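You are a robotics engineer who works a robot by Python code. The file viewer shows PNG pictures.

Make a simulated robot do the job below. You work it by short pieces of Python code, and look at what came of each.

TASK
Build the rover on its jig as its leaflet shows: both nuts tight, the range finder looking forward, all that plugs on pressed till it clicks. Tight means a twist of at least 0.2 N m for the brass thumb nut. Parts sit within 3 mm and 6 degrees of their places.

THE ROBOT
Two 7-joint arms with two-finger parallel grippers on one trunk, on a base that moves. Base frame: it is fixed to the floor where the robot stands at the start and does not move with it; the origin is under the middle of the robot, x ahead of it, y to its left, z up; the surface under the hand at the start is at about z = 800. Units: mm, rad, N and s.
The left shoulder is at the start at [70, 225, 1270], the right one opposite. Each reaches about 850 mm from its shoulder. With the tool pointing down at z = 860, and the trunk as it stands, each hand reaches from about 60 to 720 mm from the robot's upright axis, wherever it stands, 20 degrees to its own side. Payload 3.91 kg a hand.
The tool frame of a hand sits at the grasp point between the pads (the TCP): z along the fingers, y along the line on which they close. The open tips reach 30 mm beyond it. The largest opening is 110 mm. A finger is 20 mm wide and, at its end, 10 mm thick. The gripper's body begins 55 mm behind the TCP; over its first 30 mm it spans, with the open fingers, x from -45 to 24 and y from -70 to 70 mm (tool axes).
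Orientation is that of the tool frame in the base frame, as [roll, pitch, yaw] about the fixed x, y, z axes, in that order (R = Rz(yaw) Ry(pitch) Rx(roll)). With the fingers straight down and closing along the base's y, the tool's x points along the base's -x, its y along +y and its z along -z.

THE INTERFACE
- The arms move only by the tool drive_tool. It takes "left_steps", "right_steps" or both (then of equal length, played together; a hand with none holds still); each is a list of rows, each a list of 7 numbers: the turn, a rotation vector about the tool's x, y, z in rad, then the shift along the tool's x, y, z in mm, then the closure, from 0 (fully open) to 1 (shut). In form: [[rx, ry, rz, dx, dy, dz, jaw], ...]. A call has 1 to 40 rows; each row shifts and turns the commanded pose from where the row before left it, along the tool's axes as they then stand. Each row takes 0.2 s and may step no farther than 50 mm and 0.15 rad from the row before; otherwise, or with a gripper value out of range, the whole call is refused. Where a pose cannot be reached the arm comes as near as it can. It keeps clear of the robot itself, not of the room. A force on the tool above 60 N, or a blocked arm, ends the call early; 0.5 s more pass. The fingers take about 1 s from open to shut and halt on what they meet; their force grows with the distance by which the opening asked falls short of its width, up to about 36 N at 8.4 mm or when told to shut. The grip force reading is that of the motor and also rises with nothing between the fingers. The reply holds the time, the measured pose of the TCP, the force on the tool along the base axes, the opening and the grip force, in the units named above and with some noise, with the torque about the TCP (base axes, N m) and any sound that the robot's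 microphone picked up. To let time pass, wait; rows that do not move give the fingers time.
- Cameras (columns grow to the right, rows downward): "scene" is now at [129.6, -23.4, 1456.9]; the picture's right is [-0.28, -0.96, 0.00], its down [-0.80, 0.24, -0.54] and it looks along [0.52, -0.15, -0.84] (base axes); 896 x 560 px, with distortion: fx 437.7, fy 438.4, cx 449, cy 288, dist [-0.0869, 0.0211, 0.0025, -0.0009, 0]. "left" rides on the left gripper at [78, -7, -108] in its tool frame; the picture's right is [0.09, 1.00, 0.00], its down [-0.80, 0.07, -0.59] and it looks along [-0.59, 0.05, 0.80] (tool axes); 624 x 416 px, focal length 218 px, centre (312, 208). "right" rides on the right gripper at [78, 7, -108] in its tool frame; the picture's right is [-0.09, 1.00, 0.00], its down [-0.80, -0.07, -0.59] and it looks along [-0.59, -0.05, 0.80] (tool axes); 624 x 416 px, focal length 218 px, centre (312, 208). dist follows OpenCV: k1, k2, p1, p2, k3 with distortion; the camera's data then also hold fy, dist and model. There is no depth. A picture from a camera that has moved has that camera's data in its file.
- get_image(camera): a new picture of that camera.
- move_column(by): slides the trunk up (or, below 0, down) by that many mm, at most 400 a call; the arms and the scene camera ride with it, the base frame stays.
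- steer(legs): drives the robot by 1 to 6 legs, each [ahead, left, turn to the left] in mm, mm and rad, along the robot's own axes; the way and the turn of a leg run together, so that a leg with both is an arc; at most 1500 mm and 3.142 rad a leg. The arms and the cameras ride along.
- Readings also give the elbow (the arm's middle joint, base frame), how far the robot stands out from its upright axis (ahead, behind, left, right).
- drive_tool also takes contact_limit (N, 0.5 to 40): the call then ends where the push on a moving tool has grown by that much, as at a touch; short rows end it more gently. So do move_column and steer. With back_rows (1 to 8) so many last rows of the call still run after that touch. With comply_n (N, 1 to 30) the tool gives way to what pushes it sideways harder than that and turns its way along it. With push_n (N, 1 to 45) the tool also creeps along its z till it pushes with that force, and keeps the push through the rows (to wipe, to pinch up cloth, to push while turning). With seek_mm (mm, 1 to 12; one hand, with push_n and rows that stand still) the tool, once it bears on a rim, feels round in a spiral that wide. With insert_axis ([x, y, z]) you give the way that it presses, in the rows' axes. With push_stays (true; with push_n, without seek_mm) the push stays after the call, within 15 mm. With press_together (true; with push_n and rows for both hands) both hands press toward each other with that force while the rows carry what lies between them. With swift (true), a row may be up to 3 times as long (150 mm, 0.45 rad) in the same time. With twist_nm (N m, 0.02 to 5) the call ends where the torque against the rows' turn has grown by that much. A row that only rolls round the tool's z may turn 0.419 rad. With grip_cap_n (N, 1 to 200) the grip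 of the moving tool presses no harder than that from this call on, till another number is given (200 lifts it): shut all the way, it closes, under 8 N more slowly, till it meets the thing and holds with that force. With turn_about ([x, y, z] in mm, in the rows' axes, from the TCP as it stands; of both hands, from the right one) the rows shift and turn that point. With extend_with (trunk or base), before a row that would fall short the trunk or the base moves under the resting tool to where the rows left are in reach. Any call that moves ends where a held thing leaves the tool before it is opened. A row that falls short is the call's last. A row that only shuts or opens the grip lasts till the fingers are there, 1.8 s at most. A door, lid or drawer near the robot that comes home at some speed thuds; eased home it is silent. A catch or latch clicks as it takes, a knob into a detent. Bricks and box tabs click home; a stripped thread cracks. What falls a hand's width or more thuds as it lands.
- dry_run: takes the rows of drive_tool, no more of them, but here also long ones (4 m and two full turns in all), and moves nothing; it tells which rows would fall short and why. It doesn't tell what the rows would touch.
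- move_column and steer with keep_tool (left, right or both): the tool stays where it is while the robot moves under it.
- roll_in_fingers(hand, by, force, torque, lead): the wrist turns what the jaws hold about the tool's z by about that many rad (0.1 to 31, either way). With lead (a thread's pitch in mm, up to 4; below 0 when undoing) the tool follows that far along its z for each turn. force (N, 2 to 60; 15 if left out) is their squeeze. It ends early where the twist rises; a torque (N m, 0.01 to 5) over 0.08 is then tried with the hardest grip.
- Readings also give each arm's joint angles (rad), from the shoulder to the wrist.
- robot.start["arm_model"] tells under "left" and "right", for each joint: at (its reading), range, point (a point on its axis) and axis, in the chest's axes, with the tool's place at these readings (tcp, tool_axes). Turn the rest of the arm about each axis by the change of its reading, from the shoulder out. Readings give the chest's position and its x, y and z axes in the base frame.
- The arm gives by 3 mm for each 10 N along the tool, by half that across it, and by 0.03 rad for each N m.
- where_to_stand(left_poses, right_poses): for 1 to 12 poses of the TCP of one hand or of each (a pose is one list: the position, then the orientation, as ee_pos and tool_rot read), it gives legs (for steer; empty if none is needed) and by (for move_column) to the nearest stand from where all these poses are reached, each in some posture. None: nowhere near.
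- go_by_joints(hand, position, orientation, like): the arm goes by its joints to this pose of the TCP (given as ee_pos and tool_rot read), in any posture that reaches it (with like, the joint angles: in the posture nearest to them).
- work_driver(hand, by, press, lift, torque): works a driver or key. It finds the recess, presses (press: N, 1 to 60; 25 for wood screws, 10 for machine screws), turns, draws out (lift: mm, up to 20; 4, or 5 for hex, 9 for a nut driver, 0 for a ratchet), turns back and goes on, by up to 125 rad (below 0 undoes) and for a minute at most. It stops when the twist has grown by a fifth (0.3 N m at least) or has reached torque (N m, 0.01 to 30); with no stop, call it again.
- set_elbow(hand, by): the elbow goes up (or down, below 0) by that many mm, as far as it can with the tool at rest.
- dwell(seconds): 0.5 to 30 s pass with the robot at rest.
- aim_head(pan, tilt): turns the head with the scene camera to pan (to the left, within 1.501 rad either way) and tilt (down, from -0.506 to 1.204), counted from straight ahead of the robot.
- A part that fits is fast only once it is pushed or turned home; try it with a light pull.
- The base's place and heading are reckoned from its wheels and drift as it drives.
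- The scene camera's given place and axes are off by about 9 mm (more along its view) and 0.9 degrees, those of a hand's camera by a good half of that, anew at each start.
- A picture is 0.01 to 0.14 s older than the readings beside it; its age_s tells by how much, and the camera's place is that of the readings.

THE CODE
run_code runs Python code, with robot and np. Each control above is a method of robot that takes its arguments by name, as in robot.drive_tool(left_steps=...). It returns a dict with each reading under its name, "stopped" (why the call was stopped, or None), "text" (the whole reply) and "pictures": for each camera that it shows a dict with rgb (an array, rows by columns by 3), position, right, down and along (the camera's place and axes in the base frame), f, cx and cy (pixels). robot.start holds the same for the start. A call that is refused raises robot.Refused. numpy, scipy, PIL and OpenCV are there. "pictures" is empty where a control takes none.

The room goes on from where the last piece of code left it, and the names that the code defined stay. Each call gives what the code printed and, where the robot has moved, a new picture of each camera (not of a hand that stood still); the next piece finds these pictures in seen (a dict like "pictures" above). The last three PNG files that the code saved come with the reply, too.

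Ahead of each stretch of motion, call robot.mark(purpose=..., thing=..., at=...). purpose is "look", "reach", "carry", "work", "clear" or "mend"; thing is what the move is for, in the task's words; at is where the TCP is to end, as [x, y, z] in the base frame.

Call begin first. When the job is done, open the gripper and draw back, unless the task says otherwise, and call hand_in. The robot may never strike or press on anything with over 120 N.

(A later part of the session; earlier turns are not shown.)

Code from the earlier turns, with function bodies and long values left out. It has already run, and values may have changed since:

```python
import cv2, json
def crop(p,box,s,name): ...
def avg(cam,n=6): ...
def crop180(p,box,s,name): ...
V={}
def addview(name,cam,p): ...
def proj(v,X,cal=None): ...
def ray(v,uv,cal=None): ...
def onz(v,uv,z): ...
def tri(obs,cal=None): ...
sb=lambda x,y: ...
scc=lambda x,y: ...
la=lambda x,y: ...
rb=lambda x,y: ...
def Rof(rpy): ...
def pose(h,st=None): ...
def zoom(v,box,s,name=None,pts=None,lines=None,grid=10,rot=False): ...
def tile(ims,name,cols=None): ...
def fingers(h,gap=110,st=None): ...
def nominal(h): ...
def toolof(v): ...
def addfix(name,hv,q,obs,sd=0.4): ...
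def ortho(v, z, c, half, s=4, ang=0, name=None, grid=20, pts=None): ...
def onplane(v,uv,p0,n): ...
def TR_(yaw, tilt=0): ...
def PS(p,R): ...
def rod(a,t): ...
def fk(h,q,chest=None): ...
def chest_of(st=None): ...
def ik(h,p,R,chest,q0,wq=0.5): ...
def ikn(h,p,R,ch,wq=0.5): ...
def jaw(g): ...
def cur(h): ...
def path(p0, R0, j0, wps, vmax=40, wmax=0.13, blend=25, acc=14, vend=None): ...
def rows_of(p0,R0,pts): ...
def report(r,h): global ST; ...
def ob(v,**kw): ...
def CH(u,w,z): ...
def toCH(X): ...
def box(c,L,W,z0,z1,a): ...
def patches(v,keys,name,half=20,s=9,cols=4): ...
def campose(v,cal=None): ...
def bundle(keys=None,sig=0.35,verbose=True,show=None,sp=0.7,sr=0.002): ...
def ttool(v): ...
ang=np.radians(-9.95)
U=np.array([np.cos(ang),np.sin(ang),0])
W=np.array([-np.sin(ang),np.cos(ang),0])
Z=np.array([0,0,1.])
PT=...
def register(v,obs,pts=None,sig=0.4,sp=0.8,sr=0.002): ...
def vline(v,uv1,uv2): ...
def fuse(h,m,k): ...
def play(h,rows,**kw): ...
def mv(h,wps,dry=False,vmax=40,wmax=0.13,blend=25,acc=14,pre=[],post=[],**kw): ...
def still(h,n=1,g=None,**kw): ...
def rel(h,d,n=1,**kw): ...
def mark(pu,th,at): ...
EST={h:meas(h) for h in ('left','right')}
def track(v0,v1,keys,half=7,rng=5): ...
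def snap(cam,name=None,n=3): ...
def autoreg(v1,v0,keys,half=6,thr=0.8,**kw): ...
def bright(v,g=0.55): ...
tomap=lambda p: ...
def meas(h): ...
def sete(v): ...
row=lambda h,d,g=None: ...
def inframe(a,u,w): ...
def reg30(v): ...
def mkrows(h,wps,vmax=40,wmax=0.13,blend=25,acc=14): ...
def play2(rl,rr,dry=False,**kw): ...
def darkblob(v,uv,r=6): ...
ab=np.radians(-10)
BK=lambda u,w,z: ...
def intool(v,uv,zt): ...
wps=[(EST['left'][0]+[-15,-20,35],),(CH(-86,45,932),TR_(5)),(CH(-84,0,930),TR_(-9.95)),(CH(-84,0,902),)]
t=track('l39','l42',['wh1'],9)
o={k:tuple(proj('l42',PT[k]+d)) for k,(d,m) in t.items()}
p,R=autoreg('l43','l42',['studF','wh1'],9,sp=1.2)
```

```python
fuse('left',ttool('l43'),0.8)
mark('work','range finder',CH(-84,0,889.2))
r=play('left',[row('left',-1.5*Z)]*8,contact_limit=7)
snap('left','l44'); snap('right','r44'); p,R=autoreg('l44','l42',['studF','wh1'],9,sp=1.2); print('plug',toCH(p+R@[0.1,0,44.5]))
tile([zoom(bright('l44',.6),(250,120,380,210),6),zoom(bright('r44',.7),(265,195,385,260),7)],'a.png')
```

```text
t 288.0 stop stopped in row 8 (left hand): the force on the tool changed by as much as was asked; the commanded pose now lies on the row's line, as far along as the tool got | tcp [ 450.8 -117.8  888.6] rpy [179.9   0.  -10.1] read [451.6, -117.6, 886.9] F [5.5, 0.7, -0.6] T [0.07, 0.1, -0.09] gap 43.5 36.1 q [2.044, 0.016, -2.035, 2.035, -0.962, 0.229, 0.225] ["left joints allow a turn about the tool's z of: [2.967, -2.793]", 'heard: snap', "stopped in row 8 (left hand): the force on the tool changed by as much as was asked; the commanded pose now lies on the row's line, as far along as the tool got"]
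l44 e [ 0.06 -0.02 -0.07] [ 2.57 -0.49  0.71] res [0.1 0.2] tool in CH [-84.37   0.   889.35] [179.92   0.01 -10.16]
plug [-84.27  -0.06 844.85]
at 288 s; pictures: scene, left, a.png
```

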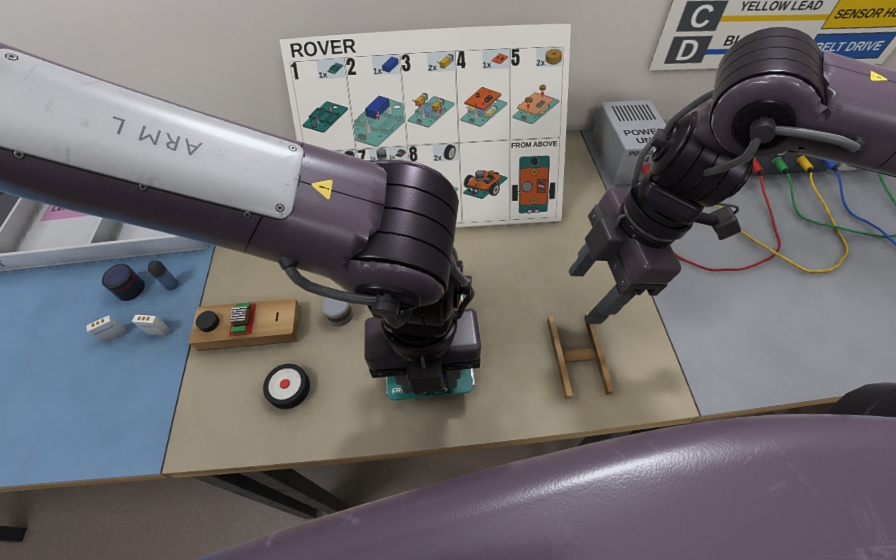

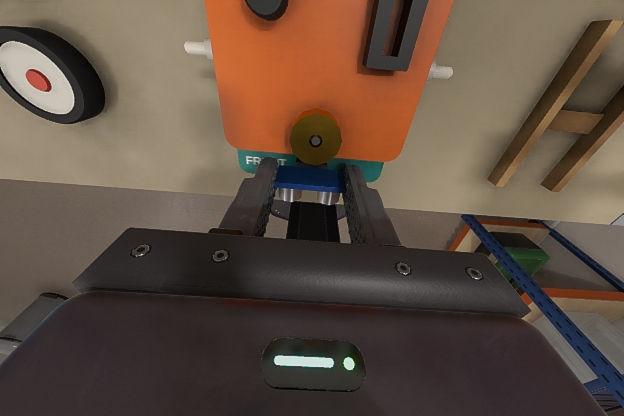

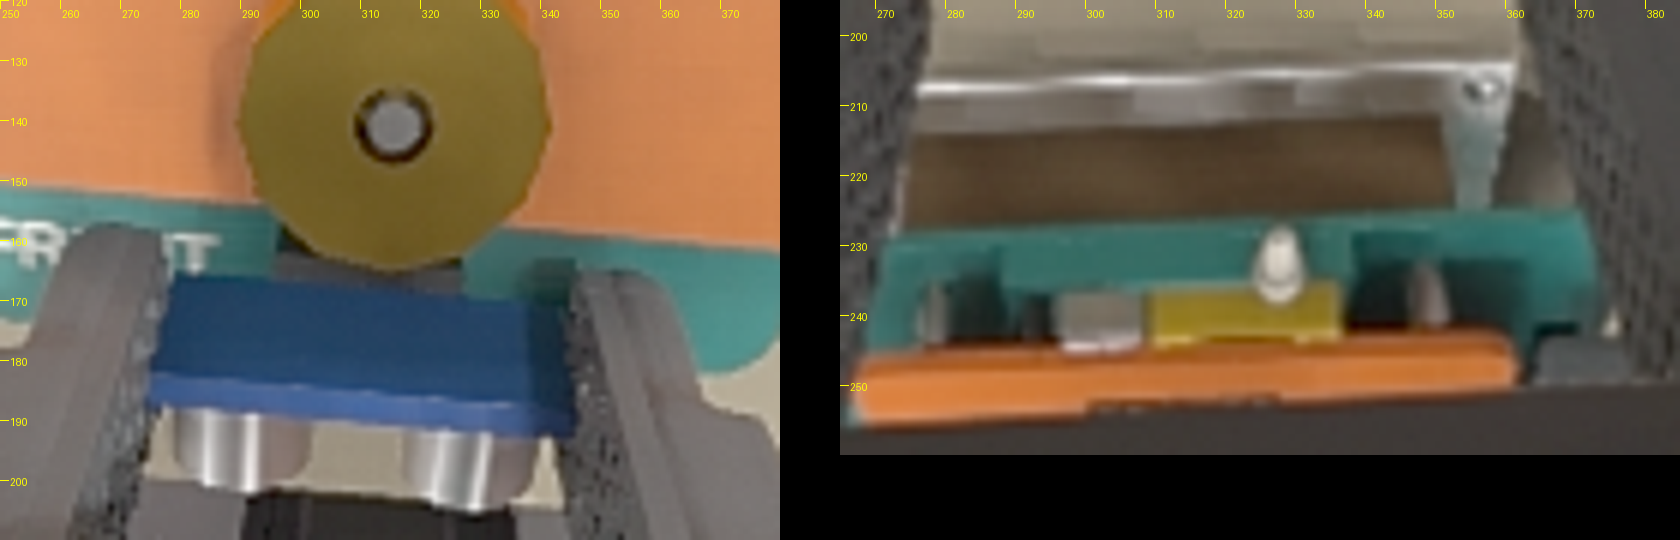

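```python
def shift(v0,v1,b):
    g=lambda v:cv2.cvtColor(V[v]['rgb'],cv2.COLOR_RGB2GRAY).astype(np.float32)
    a=cv2.resize(g(v0)[b[1]:b[3],b[0]:b[2]],None,fx=5,fy=5,interpolation=cv2.INTER_CUBIC); c=cv2.resize(g(v1)[b[1]-6:b[3]+6,b[0]-6:b[2]+6],None,fx=5,fy=5,interpolation=cv2.INTER_CUBIC)
    _,m,_,(j,i)=cv2.minMaxLoc(cv2.matchTemplate(c,a,cv2.TM_CCOEFF_NORMED)); return (j-30)/5,(i-30)/5,round(m,2)
play('left',[row('left',1*Z+0.6*U),row('left',1*Z)]+[row('left',0*Z)]*3)
snap('left','l45'); snap('right','r45')
print('nut in hand view',shift('l44','l45',(300,125,335,160)),'wheel on table',shift('l44','l45',(20,60,60,100)),'chassis front, side view',shift('r44','r45',(335,218,372,246)))
play('left',[row('left',-2*Z)])
```

```text
t 289.0 stop None | tcp [ 449.6 -119.1  890.2] rpy [-180.    0.  -10.] read [449.6, -118.3, 889.4] F [1.1, 1.2, -0.6] T [0.06, -0.04, 0.0] gap 43.5 35.8 q [2.047, 0.014, -2.03, 2.033, -0.969, 0.236, 0.229] ["left joints allow a turn about the tool's z of: [2.967, -2.793]", 'heard: pop']
nut in hand view (-0.8, -2.2, 0.91) wheel on table (3.4, -1.4, 0.99) chassis front, side view (-0.2, 0.0, 0.98)
t 289.6 stop None | tcp [ 450.8 -118.6  889.8] rpy [179.8  -0.  -10. ] read [450.3, -116.8, 889.4] F [-0.2, -0.4, 2.0] T [0.0, 0.0, 0.01] gap 43.5 35.9 q [2.044, 0.016, -2.033, 2.033, -0.965, 0.23, 0.225] ["left joints allow a turn about the tool's z of: [2.967, -2.793]"]
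at 290 s; pictures: scene
```

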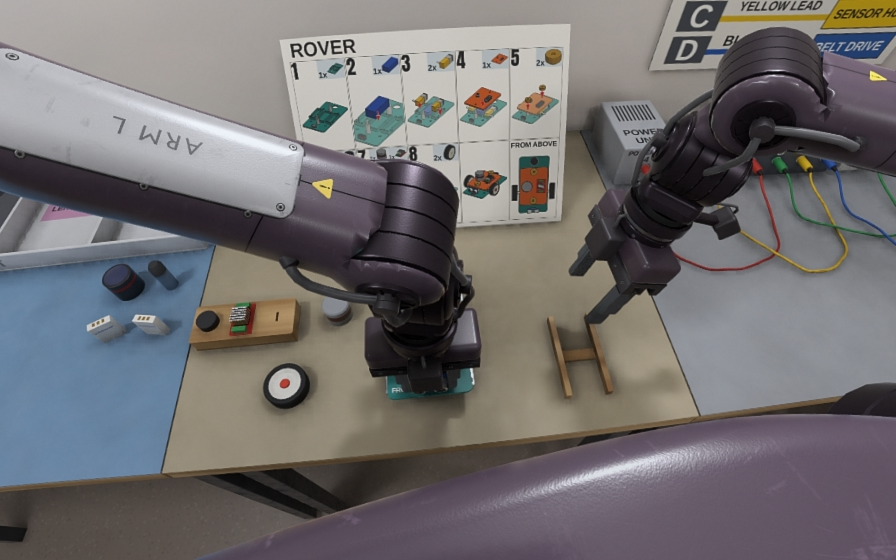

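```python
mark('work','range finder',CH(-84,0,889.2))
play('left',[row('left',3*Z)]*3)
snap('left','l46'); p,R=autoreg('l46','l42',['studF','wh1'],9,sp=1.2); c=toCH(p+R@[0.1,0,44.5]); print('plug',c)
d=(-84.1-c[0])*U+(-0.15-c[1])*W; fuse('left',(p,R),0.8)
r=play('left',[row('left',0.8*d-0.5*Z)]+[row('left',-1.5*Z)]*9,contact_limit=11)
snap('left','l47'); snap('right','r47'); p,R=autoreg('l47','l42',['studF','wh1'],9,sp=1.2); print('plug',toCH(p+R@[0.1,0,44.5]))
print('chassis side view',shift('r34','r47',(335,218,360,240)),shift('r34','r47',(275,220,305,246)))
tile([zoom(bright('l47',.6),(250,120,380,210),6),zoom(bright('r47',.7),(265,195,385,260),7)],'a.png')
```

```text
t 290.4 stop None | tcp [ 451.4 -119.9  899.2] rpy [179.8  -0.   -9.9] read [449.9, -119.4, 898.1] F [0.3, 0.5, -0.3] T [-0.01, -0.02, 0.03] gap 43.5 36.0 q [2.061, 0.026, -2.014, 2.04, -0.977, 0.251, 0.229] ["left joints allow a turn about the tool's z of: [3.142, -2.793]"]
l46 e [ 0.1  -0.02 -0.14] [1.89 0.51 0.42] res [0.1 0.1] tool in CH [-84.3   -1.11 899.59] [179.92  -0.04 -10.08]
plug [-84.17  -1.17 855.09]
t 293.2 stop stopped in row 10 (left hand): the force on the tool changed by as much as was asked; the commanded pose now lies on the row's line, as far along as the tool got | tcp [ 451.2 -118.1  888. ] rpy [180.    0.4 -10.1] read [450.6, -116.8, 887.5] F [0.9, -0.6, 0.2] T [0.07, 0.23, -0.03] gap 43.5 36.4 q [2.039, 0.019, -2.032, 2.028, -0.97, 0.237, 0.216] ["left joints allow a turn about the tool's z of: [2.967, -2.793]", 'heard: snap', "stopped in row 10 (left hand): the force on the tool changed by as much as was asked; the commanded pose now lies on the row's line, as far along as the tool got"]
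l47 e [ 0.12 -0.   -0.03] [ 2.6  -0.45  1.32] res [0.2 0.3] tool in CH [-83.94  -0.17 889.32] [-179.9     0.45  -10.16]
plug [-84.2   -0.1  844.82]
chassis side view (0.2, -0.2, 0.49) (0.6, 0.0, 0.96)
at 293 s; pictures: scene, a.png
```

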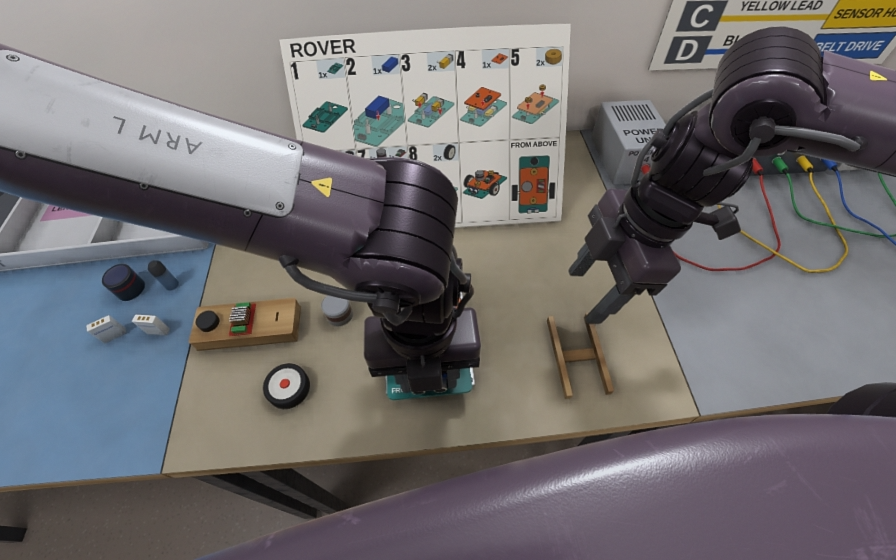

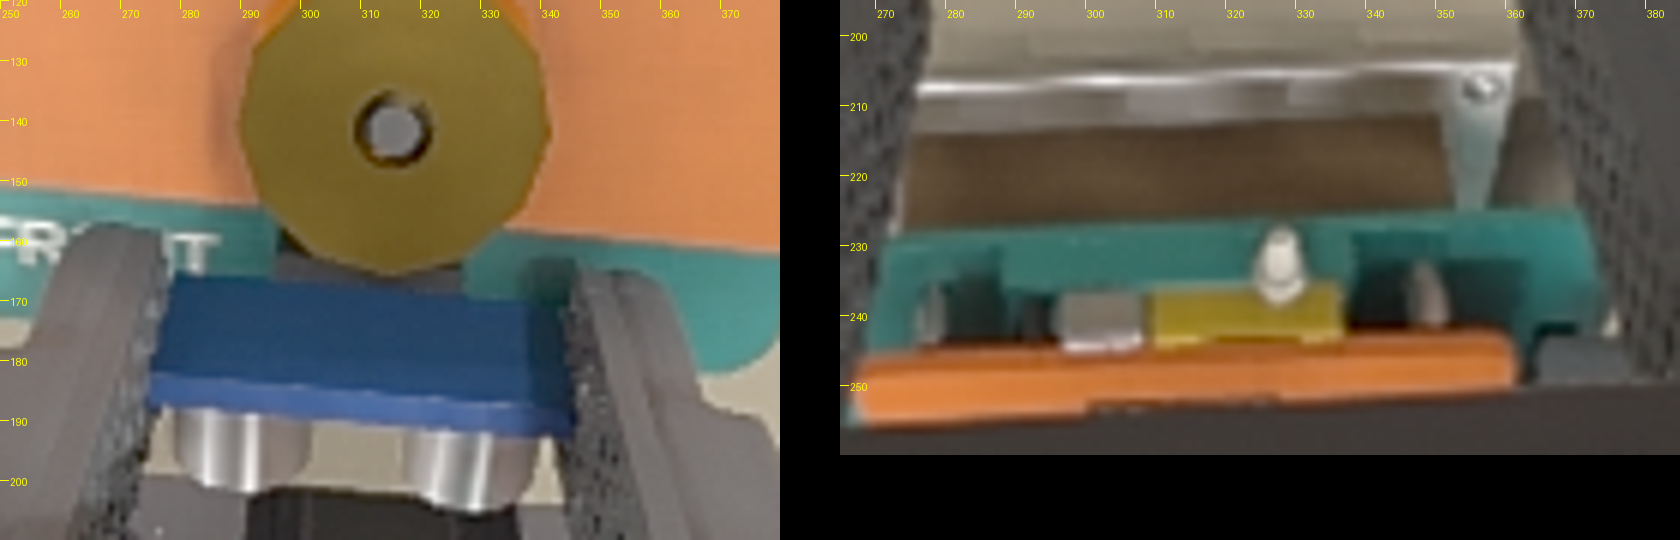

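```python
r=play('left',[row('left',0.3*Z)]*2+[row('left',0*Z)]*4)
snap('left','l48'); print('nut in hand view',shift('l47','l48',(300,125,335,160)))
tile([ortho(v,z,BK(0,78,0),(25,25),8,ab,grid=5) for v,z in [('l15',835),('l18',835),('r10',835),('l0',835),('s15',835),('s34',835),('r10',824.6),('l15',824.6)]],'a.png',4)
zoom('l39',(530,290,624,390),9,'b.png',grid=0)
```

```text
t 294.5 stop None | tcp [ 449.6 -118.2  888.3] rpy [180.    0.2 -10.1] read [450.5, -116.7, 887.5] F [2.9, -2.3, -0.7] T [0.06, 0.15, -0.08] gap 43.5 36.1 q [2.039, 0.021, -2.032, 2.033, -0.969, 0.23, 0.22] ["left joints allow a turn about the tool's z of: [2.967, -2.793]"]
nut in hand view (0.0, 0.0, 0.97)
at 295 s; pictures: scene, a.png, b.png
```

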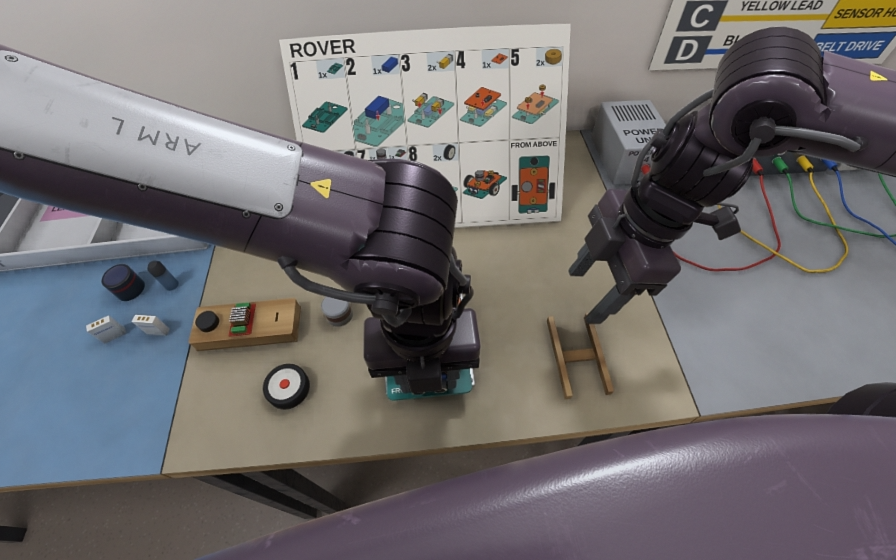

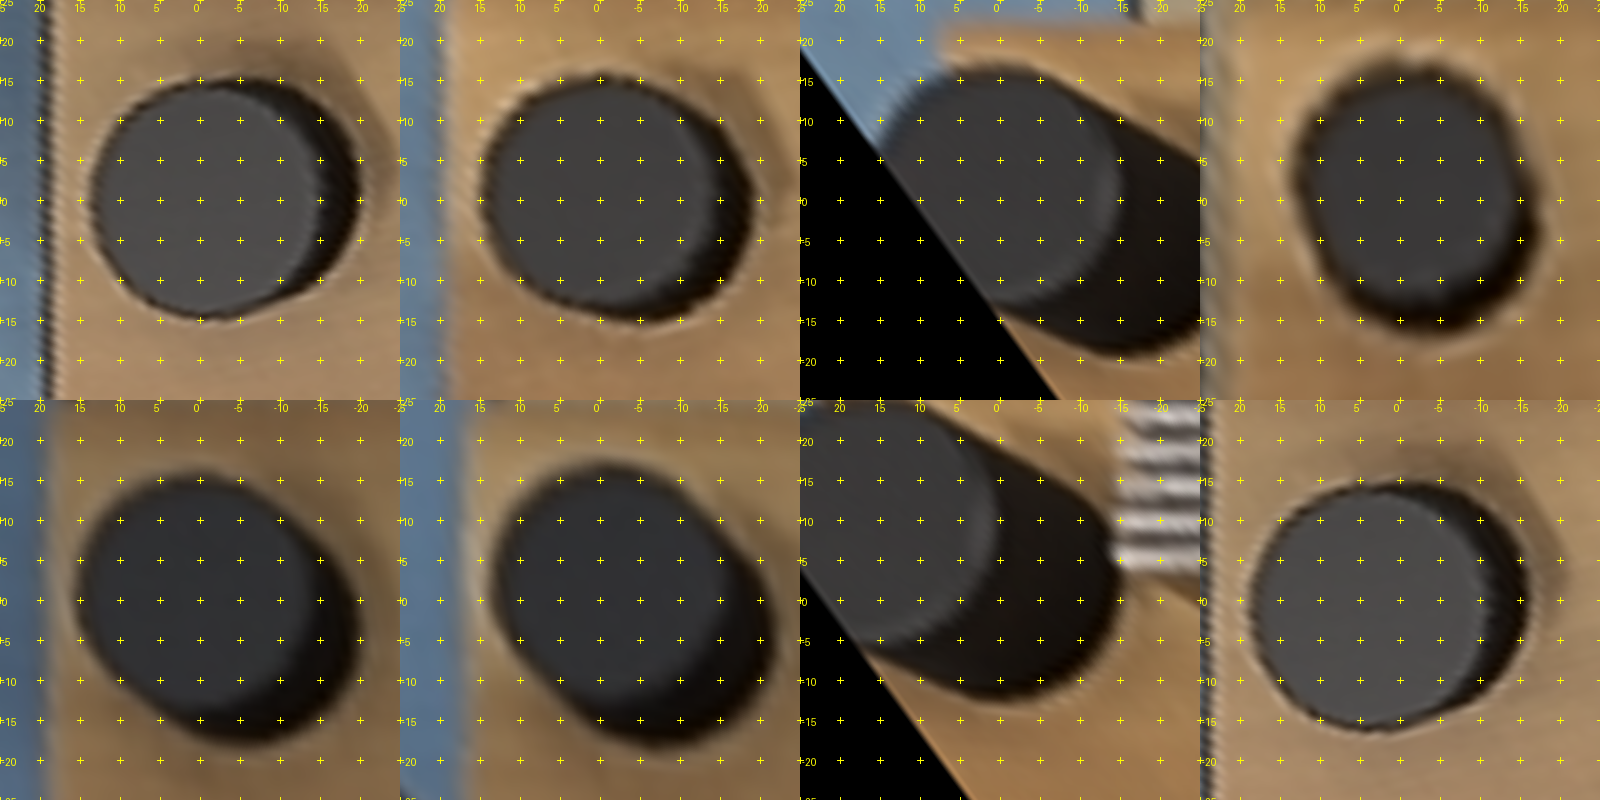

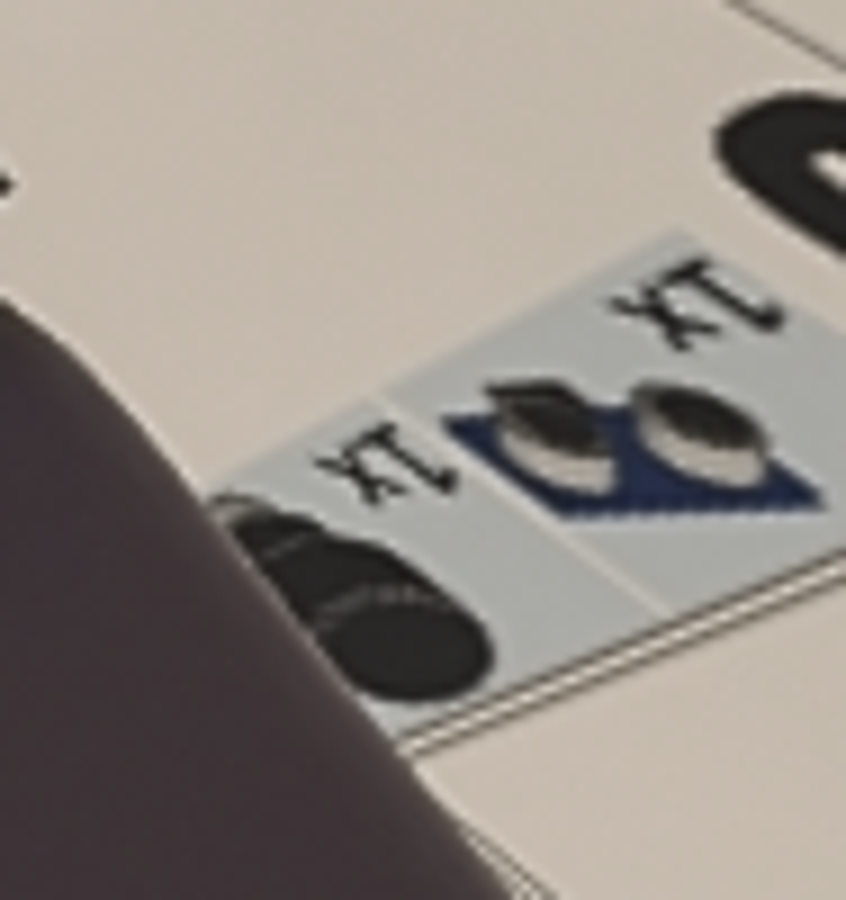

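```python
p,R=EST['left']; gc=BK(1.0,76,861); Rn=TR_(-9.95)
wps=[(p+[0,0,25],None,54),(p+[0,0,45],),(gc+[-20,-45,60],Rn,42),(gc+[0,0,45],),(gc+[0,0,20],)]
if mv('left',wps+[(gc,),(gc+60*Z,),(CH(88,0,945),),(CH(88,0,875),)],blend=30,dry=True):
    mark('clear','range finder',p+45*Z); still('left',1,54)
    mark('reach','caster',gc); mv('left',wps,blend=30,vmax=35,acc=11)
    snap('left','l49'); snap('scene','s49'); print(EST['left'][0],gc)
    tile([ortho('l49',838.6,gc,(30,30),9,ab,grid=5),zoom('s49',(370,250,490,410),6)],'a.png')
```

```text
25 every row is in reach
t 295.4 stop None | tcp [ 450.4 -117.8  888.1] rpy [179.9  -0.1 -10.1] read [450.1, -116.7, 887.3] F [0.2, -1.7, 0.3] T [0.01, 0.03, 0.02] gap 53.6 0.1 q [2.039, 0.019, -2.032, 2.035, -0.97, 0.223, 0.223] ["left joints allow a turn about the tool's z of: [2.967, -2.793]"]
t 299.2 stop None | tcp [633.9 167.2 884.8] rpy [179.8  -0.3  -9.7] read [633.2, 169.7, 883.5] F [0.2, 0.4, 0.3] T [0.01, 0.01, -0.03] gap 42.8 0.2 q [1.962, 0.744, -2.224, 1.686, -1.154, 0.236, -0.846] ["left joints allow a turn about the tool's z of: [2.269, -3.84]"]
[635.3  166.02 884.63] [639.18 164.67 861.  ]
at 299 s; pictures: scene, left, a.png
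```

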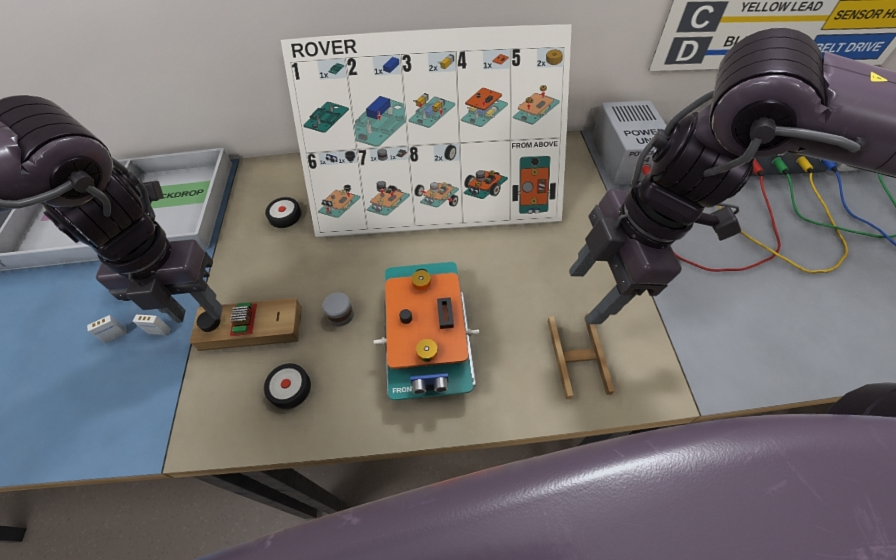

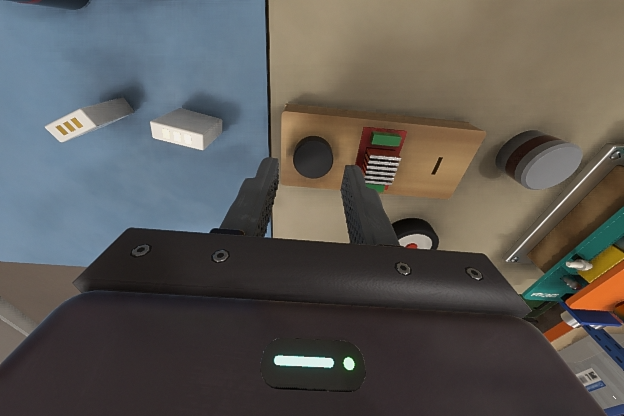

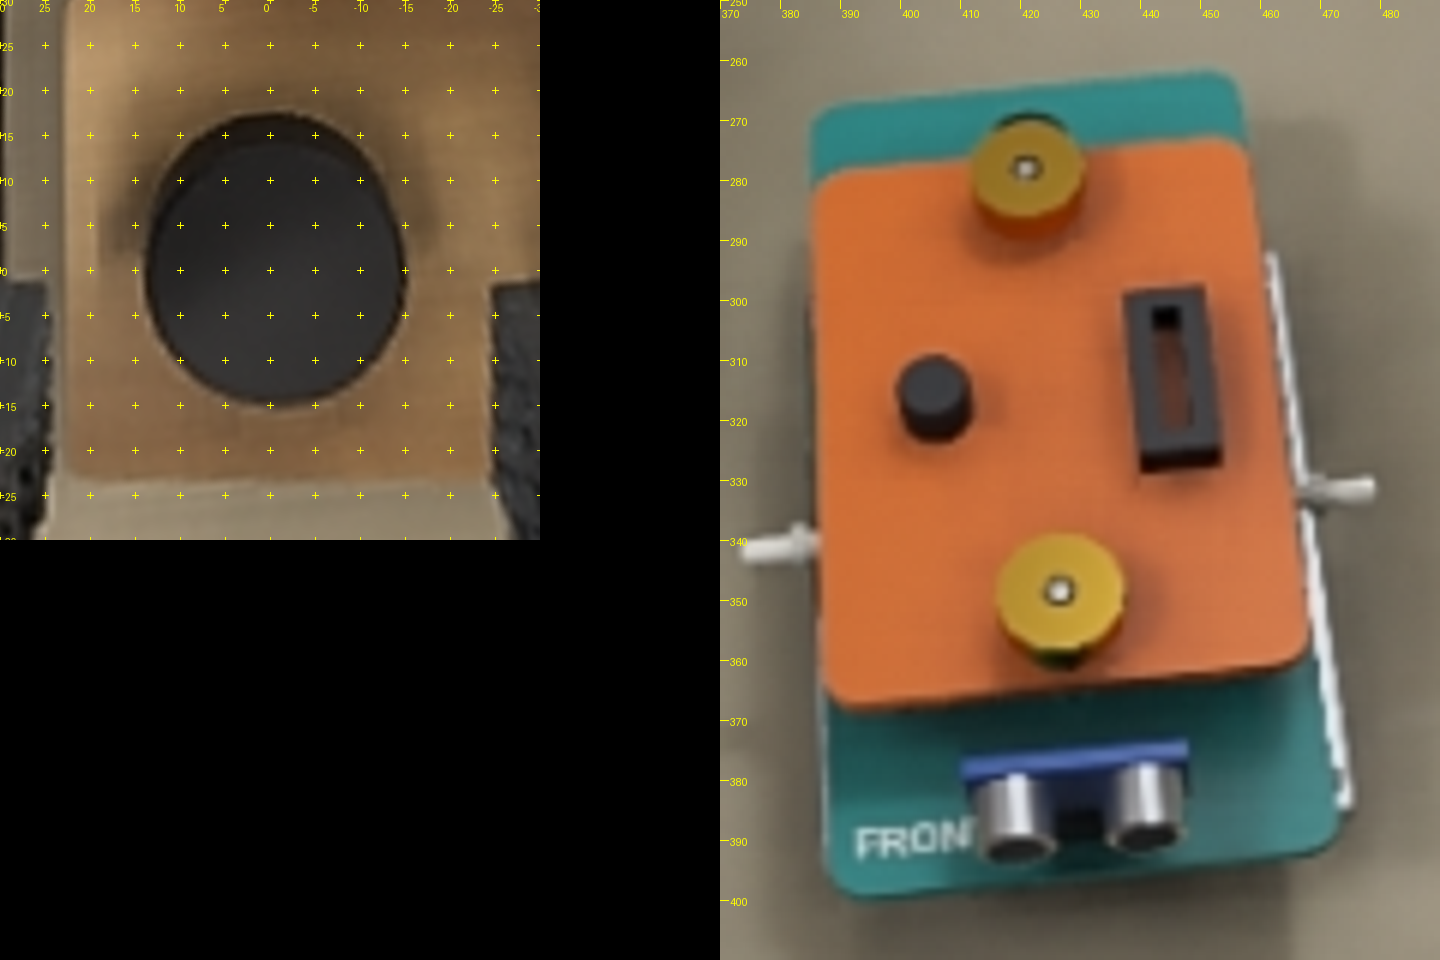

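```python
g=gc+inframe(-10,-2.2,-0.7); g[2]=859.5
r=mv('left',[(g+12*Z,Rn),(g,)],vmax=8,acc=6,blend=8,contact_limit=6)
still('left',1,0)
snap('left','l50'); pg,Rg=ttool('l50'); print(pg)
hC=pg[2]-824.6; tgt=CH(87.8,0,842.2+hC); mark('carry','caster',tgt)
r=mv('left',[(pg+32*Z,)],vmax=9,acc=6,contact_limit=8)
snap('left','l51'); snap('scene','s51')
tile([ortho('l50',835,pg,(30,30),9,ab,grid=5),zoom(bright('l51',.6),(260,130,360,220),6),zoom(bright('s51',.7),(160,280,250,350),7)],'a.png')
```

```text
t 300.8 stop None | tcp [637.6 164.4 856.5] rpy [180.   -0.1  -9.8] read [637.1, 165.7, 856.3] F [0.4, -0.2, 0.0] T [0.04, 0.03, 0.0] gap 42.8 0.0 q [1.861, 0.73, -2.176, 1.639, -1.143, 0.183, -0.864] ["left joints allow a turn about the tool's z of: [2.269, -4.014]"]
t 301.5 stop None | tcp [637.9 165.1 857.1] rpy [-179.9    0.1   -9.6] read [637.9, 167.8, 856.1] F [1.2, 1.7, 1.9] T [0.0, -0.03, 0.01] gap 28.8 36.4 q [1.859, 0.726, -2.176, 1.634, -1.147, 0.185, -0.866] ["left joints allow a turn about the tool's z of: [2.269, -4.014]"]
[638.37 163.84 858.07]
t 303.2 stop None | tcp [638.2 163.5 888.8] rpy [-180.     0.    -9.8] read [637.6, 165.2, 887.1] F [-0.5, -0.1, -0.8] T [-0.02, 0.0, -0.01] gap 28.8 36.3 q [1.92, 0.742, -2.15, 1.656, -1.21, 0.222, -0.866] ["left joints allow a turn about the tool's z of: [2.269, -3.84]"]
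at 303 s; pictures: scene, left, a.png
```

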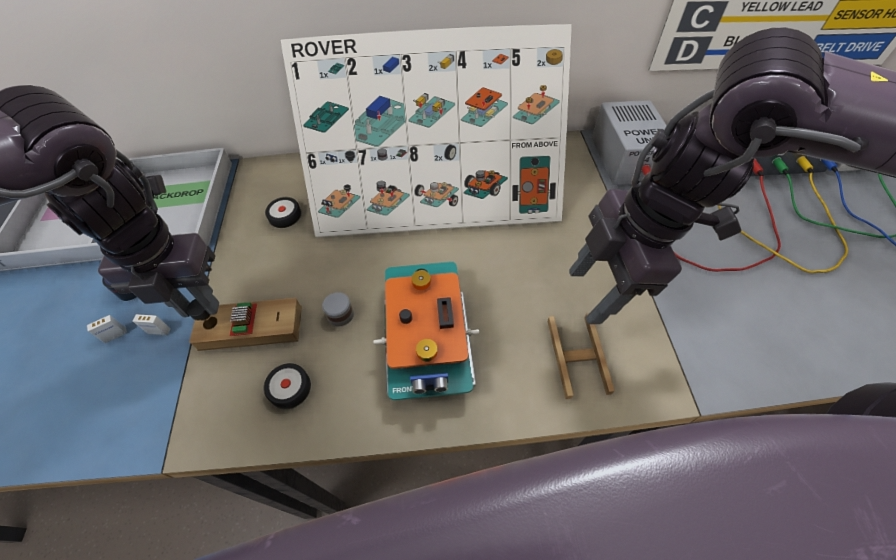

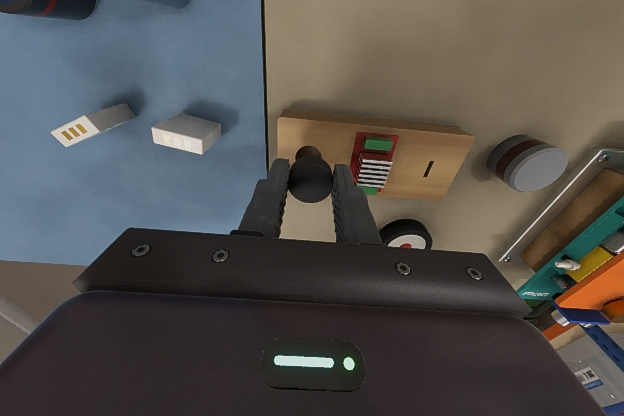

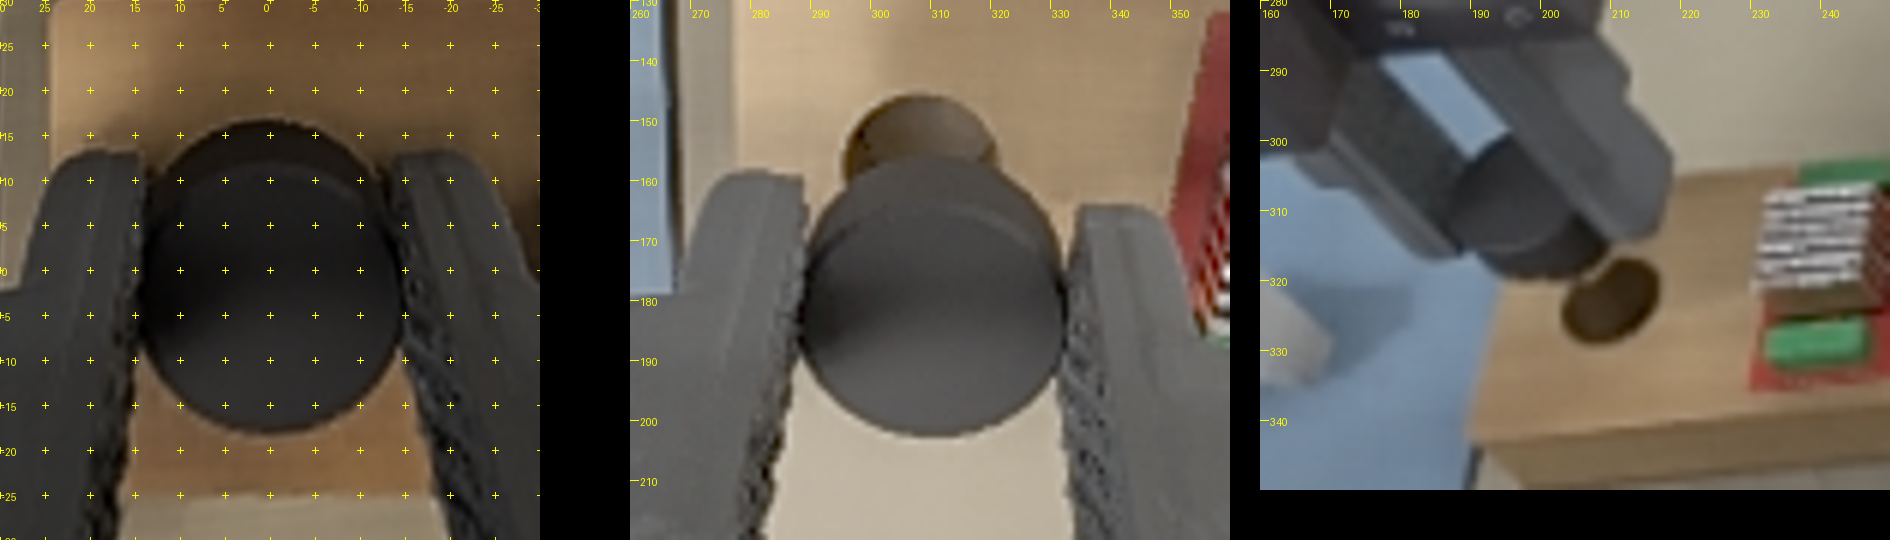

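```python
for uv,zt in [((308.5,145.5),64.3),((295.2,156),64.3),((321.2,157),64.3),((311,202.7),22.3),((311,163.8),22.3),((310.5,156),32.7),((287.5,183),22.3),((333,184),22.3)]: print(intool('l51',uv,zt))
EST['left']=meas('left'); p,R=EST['left']
wps=[(p+[3,-10,22],),(CH(90.5,60,918),Rn),(CH(90.2,0,916),),(CH(90.2,0,903),)]
if mv('left',wps,blend=25,dry=True):
    mv('left',wps,blend=25,vmax=32,acc=10,post=[[0,0,0,0,0,0,1.0]])
    snap('left','l52'); snap('scene','s52'); snap('right','r52'); print(toCH(EST['left'][0]))
    tile([ortho(bright('l52',.7),842.2,CH(87.8,0,0),(30,60),8,ang,grid=5),zoom(bright('l52',.7),(230,110,390,250),5,pts=[PT['studB'],PT['rearhole'],PT['post'],PT['dsock']])],'a.png')
    zoom(bright('s52',.7),(375,220,470,300),9,'b.png',pts=[PT['studB'],PT['rearhole']])
```

```text
[ 7.35 -2.98 64.3 ]
[ -2.35 -12.94  64.3 ]
[-1.19  8.02 64.3 ]
[-17.36   1.75  22.3 ]
[11.88 -0.87 22.3 ]
[12.44 -1.38 32.7 ]
[ -3.15 -14.95  22.3 ]
[-1.   14.74 22.3 ]
11 every row is in reach
t 306.4 stop None | tcp [ 625.7 -146.3  902.7] rpy [180.    0.1  -9.7] read [624.9, -144.9, 903.6] F [0.2, 0.1, -1.4] T [-0.03, 0.0, -0.02] gap 28.8 36.3 q [1.834, -0.073, -1.977, 1.288, -1.229, 0.367, -0.375] ["left joints allow a turn about the tool's z of: [2.793, -3.491]"]
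[ 90.52   0.2  903.23]
at 306 s; pictures: scene, left, a.png, b.png
```

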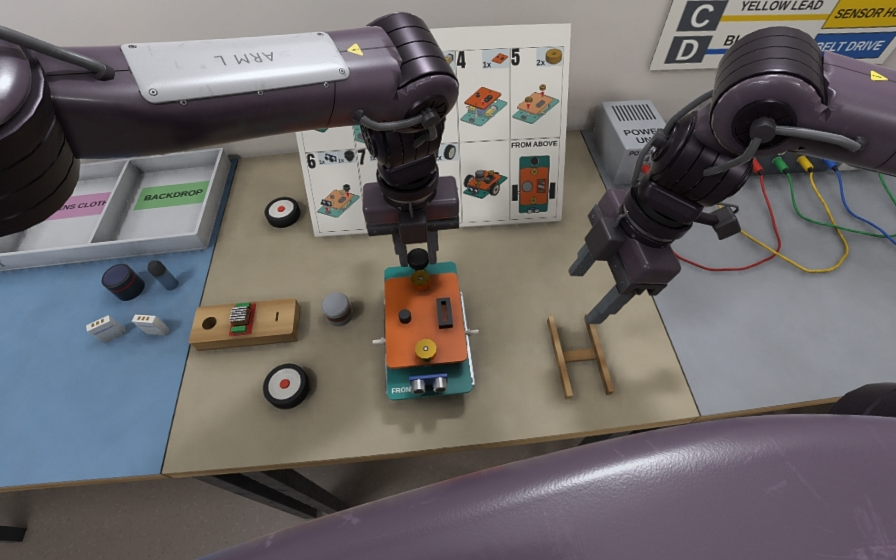

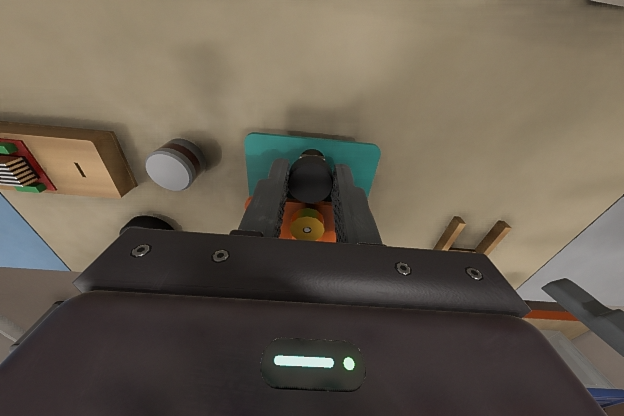

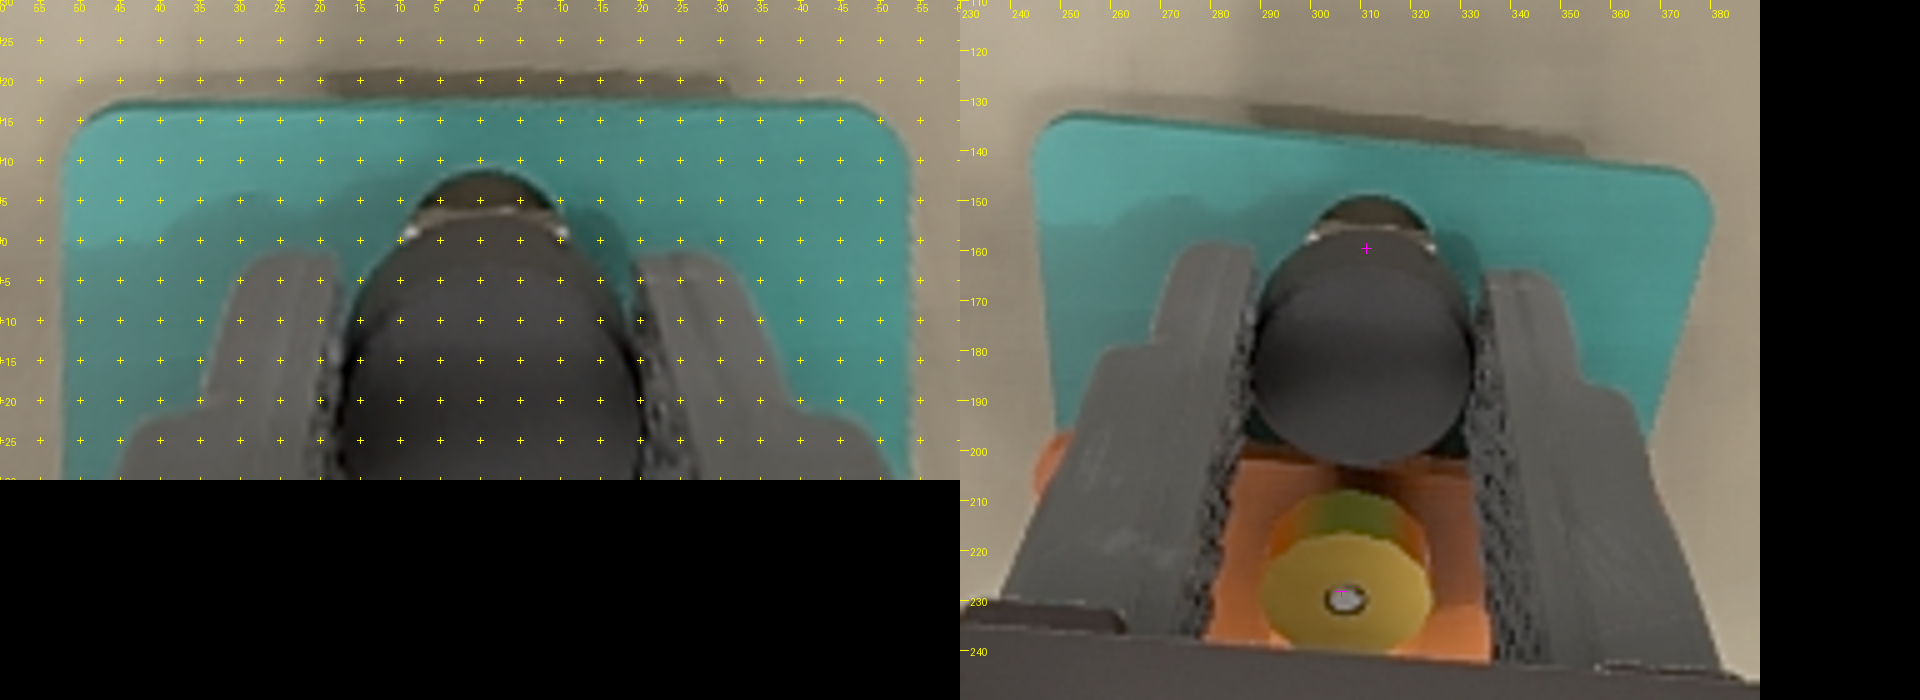

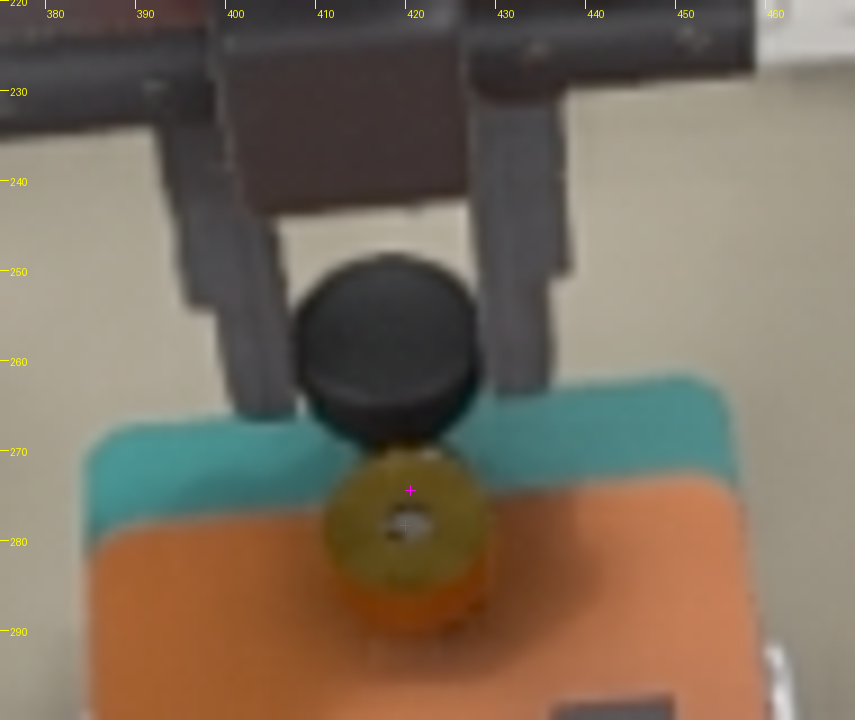

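```python
register('l52',dict(studB=(307,229.8),rearhole=tuple(proj('l52',CH(87.8-1.6,-0.9,842.2)))),sp=1.3)
p,R=ttool('l52'); c=p+R@[-2.6,0,40]; print(toCH(c)); d=CH(87.8,-0.1,c[2])-c; fuse('left',(p,R),0.8)
mark('work','caster',CH(90.4,0,875))
r=play('left',[row('left',0.85*d-2.5*Z)]+[row('left',-4*Z)]*3+[row('left',-2*Z)]*9,contact_limit=11)
snap('left','l53'); snap('scene','s53'); snap('right','r53'); print(toCH(EST['left'][0]))
print('chassis side view',shift('r52','r53',(335,218,372,246)),shift('r52','r53',(275,220,305,246)),'scene',shift('s52','s53',(405,335,450,395)))
tile([zoom(bright('l53',.7),(220,110,400,250),5,pts=[PT['studB'],PT['rearhole']]),zoom(bright('r53',.7),(265,195,385,260),7)],'a.png')
```

```text
l52 e [ 0.02 -0.04 -0.15] [ 1.32 -1.49  0.11] res [0.2 0.3] tool in CH [ 91.72   0.89 902.84] [-179.99    0.06   -9.87]
[ 89.07   0.89 862.85]
t 309.2 stop None | tcp [ 623.9 -146.5  874.1] rpy [179.8   0.   -9.7] read [623.7, -146.6, 874.4] F [-1.8, 0.8, 9.4] T [-0.01, 0.05, 0.01] gap 28.8 36.2 q [1.777, -0.082, -2.004, 1.274, -1.19, 0.325, -0.374] ["left joints allow a turn about the tool's z of: [2.618, -3.491]", 'heard: snap']
[ 89.84  -0.63 874.73]
chassis side view (-0.6, 0.0, 0.98) (-0.6, -0.2, 0.97) scene (-0.2, -0.6, 0.99)
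at 309 s; pictures: scene, left, a.png
```

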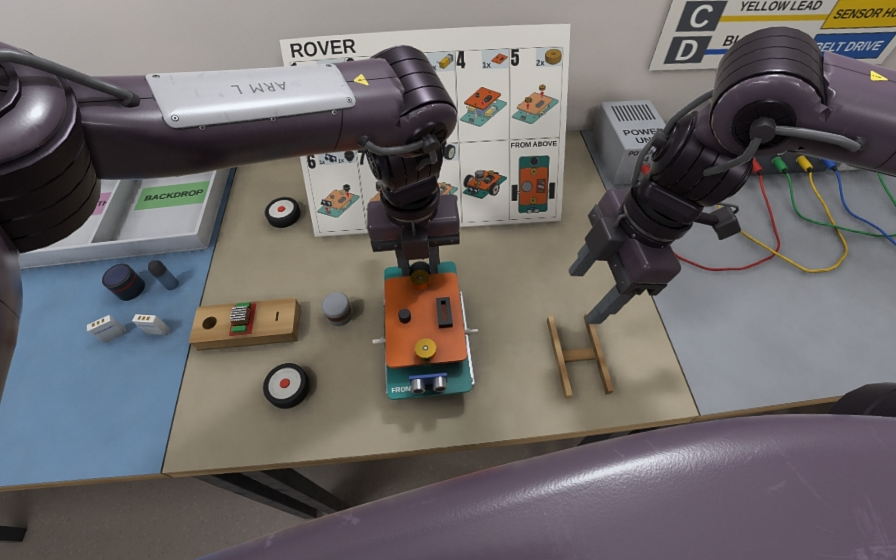

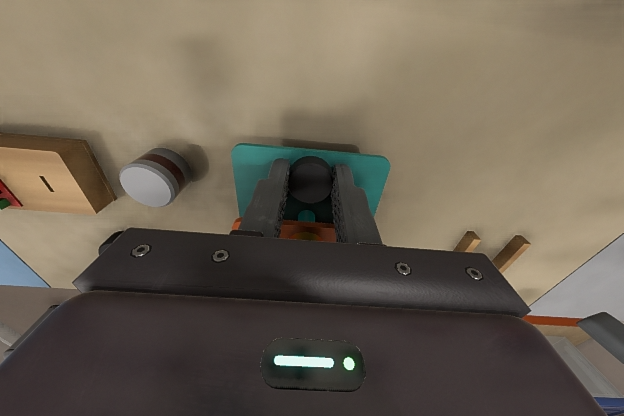

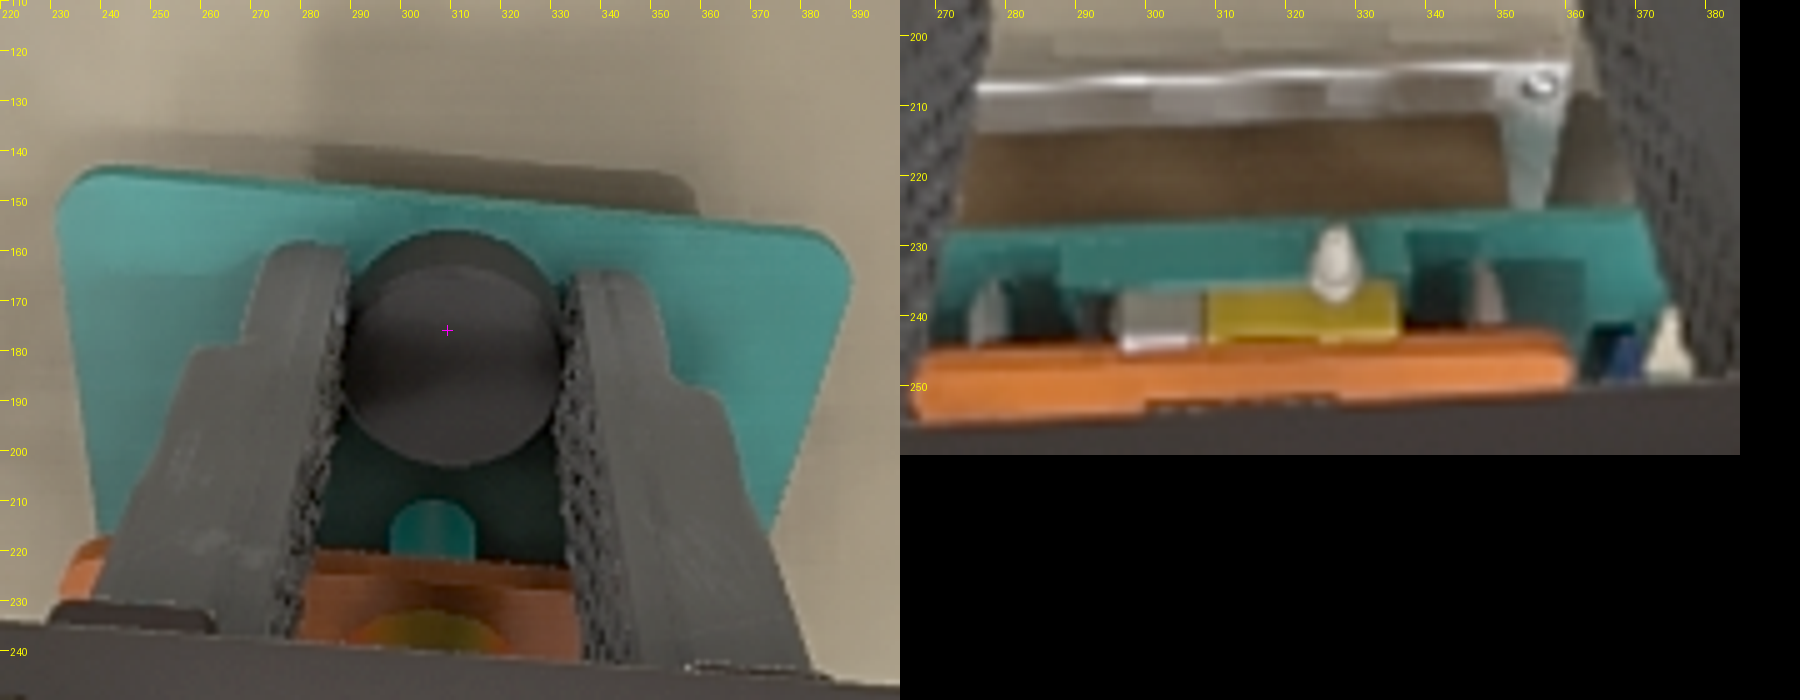

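```python
def lightpull(h,out,F0,base=-0.4,want=1.0,k=0.15):
    # out: unit vector out of the fit; F0: present push
    F=F0
    for i in range(3):
        d=min(max(k*(F-base+want+0.5),0.35),2.0)
        r=play(h,[row(h,d*out/2)]*2+[row(h,0*Z)]*3); F=np.array(r[h+'_wrist_force'])@out
        if 'pop' in r['text']: return False
        if F<base-0.6*want: break
    return True
ok=lightpull('left',Z,9.4,base=-0.7); print(ok)
PT['lid']=np.array([616.3,-17.8,829.0])
tile([ortho(v,829,PT['lid'],(30,30),7,ab,grid=10) for v in ['r4','r10','r26','l52']]+[ortho(v,798.6,PT['lid'],(30,30),7,ab,grid=10) for v in ['r4','r10','r26','l52']],'a.png',4)
```

```text
t 310.3 stop None | tcp [ 624.  -146.6  874. ] rpy [179.8   0.1  -9.7] read [623.8, -146.6, 874.4] F [-0.9, 0.2, 4.4] T [-0.08, 0.01, -0.01] gap 28.8 36.1 q [1.778, -0.082, -2.004, 1.276, -1.192, 0.325, -0.374] ["left joints allow a turn about the tool's z of: [2.618, -3.491]"]
t 311.4 stop None | tcp [ 623.9 -146.6  874. ] rpy [179.9   0.1  -9.7] read [623.8, -146.6, 874.4] F [-2.0, 0.4, 5.0] T [-0.07, 0.0, 0.05] gap 28.8 36.1 q [1.778, -0.082, -2.004, 1.276, -1.192, 0.325, -0.374] ["left joints allow a turn about the tool's z of: [2.793, -3.491]"]
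t 312.5 stop None | tcp [ 623.9 -146.6  874. ] rpy [179.9   0.1  -9.7] read [623.8, -146.6, 874.4] F [-2.7, 0.6, 4.2] T [-0.07, 0.03, -0.01] gap 28.8 36.0 q [1.778, -0.082, -2.004, 1.276, -1.192, 0.325, -0.374] ["left joints allow a turn about the tool's z of: [2.618, -3.491]"]
True
at 313 s; pictures: scene, a.png
```

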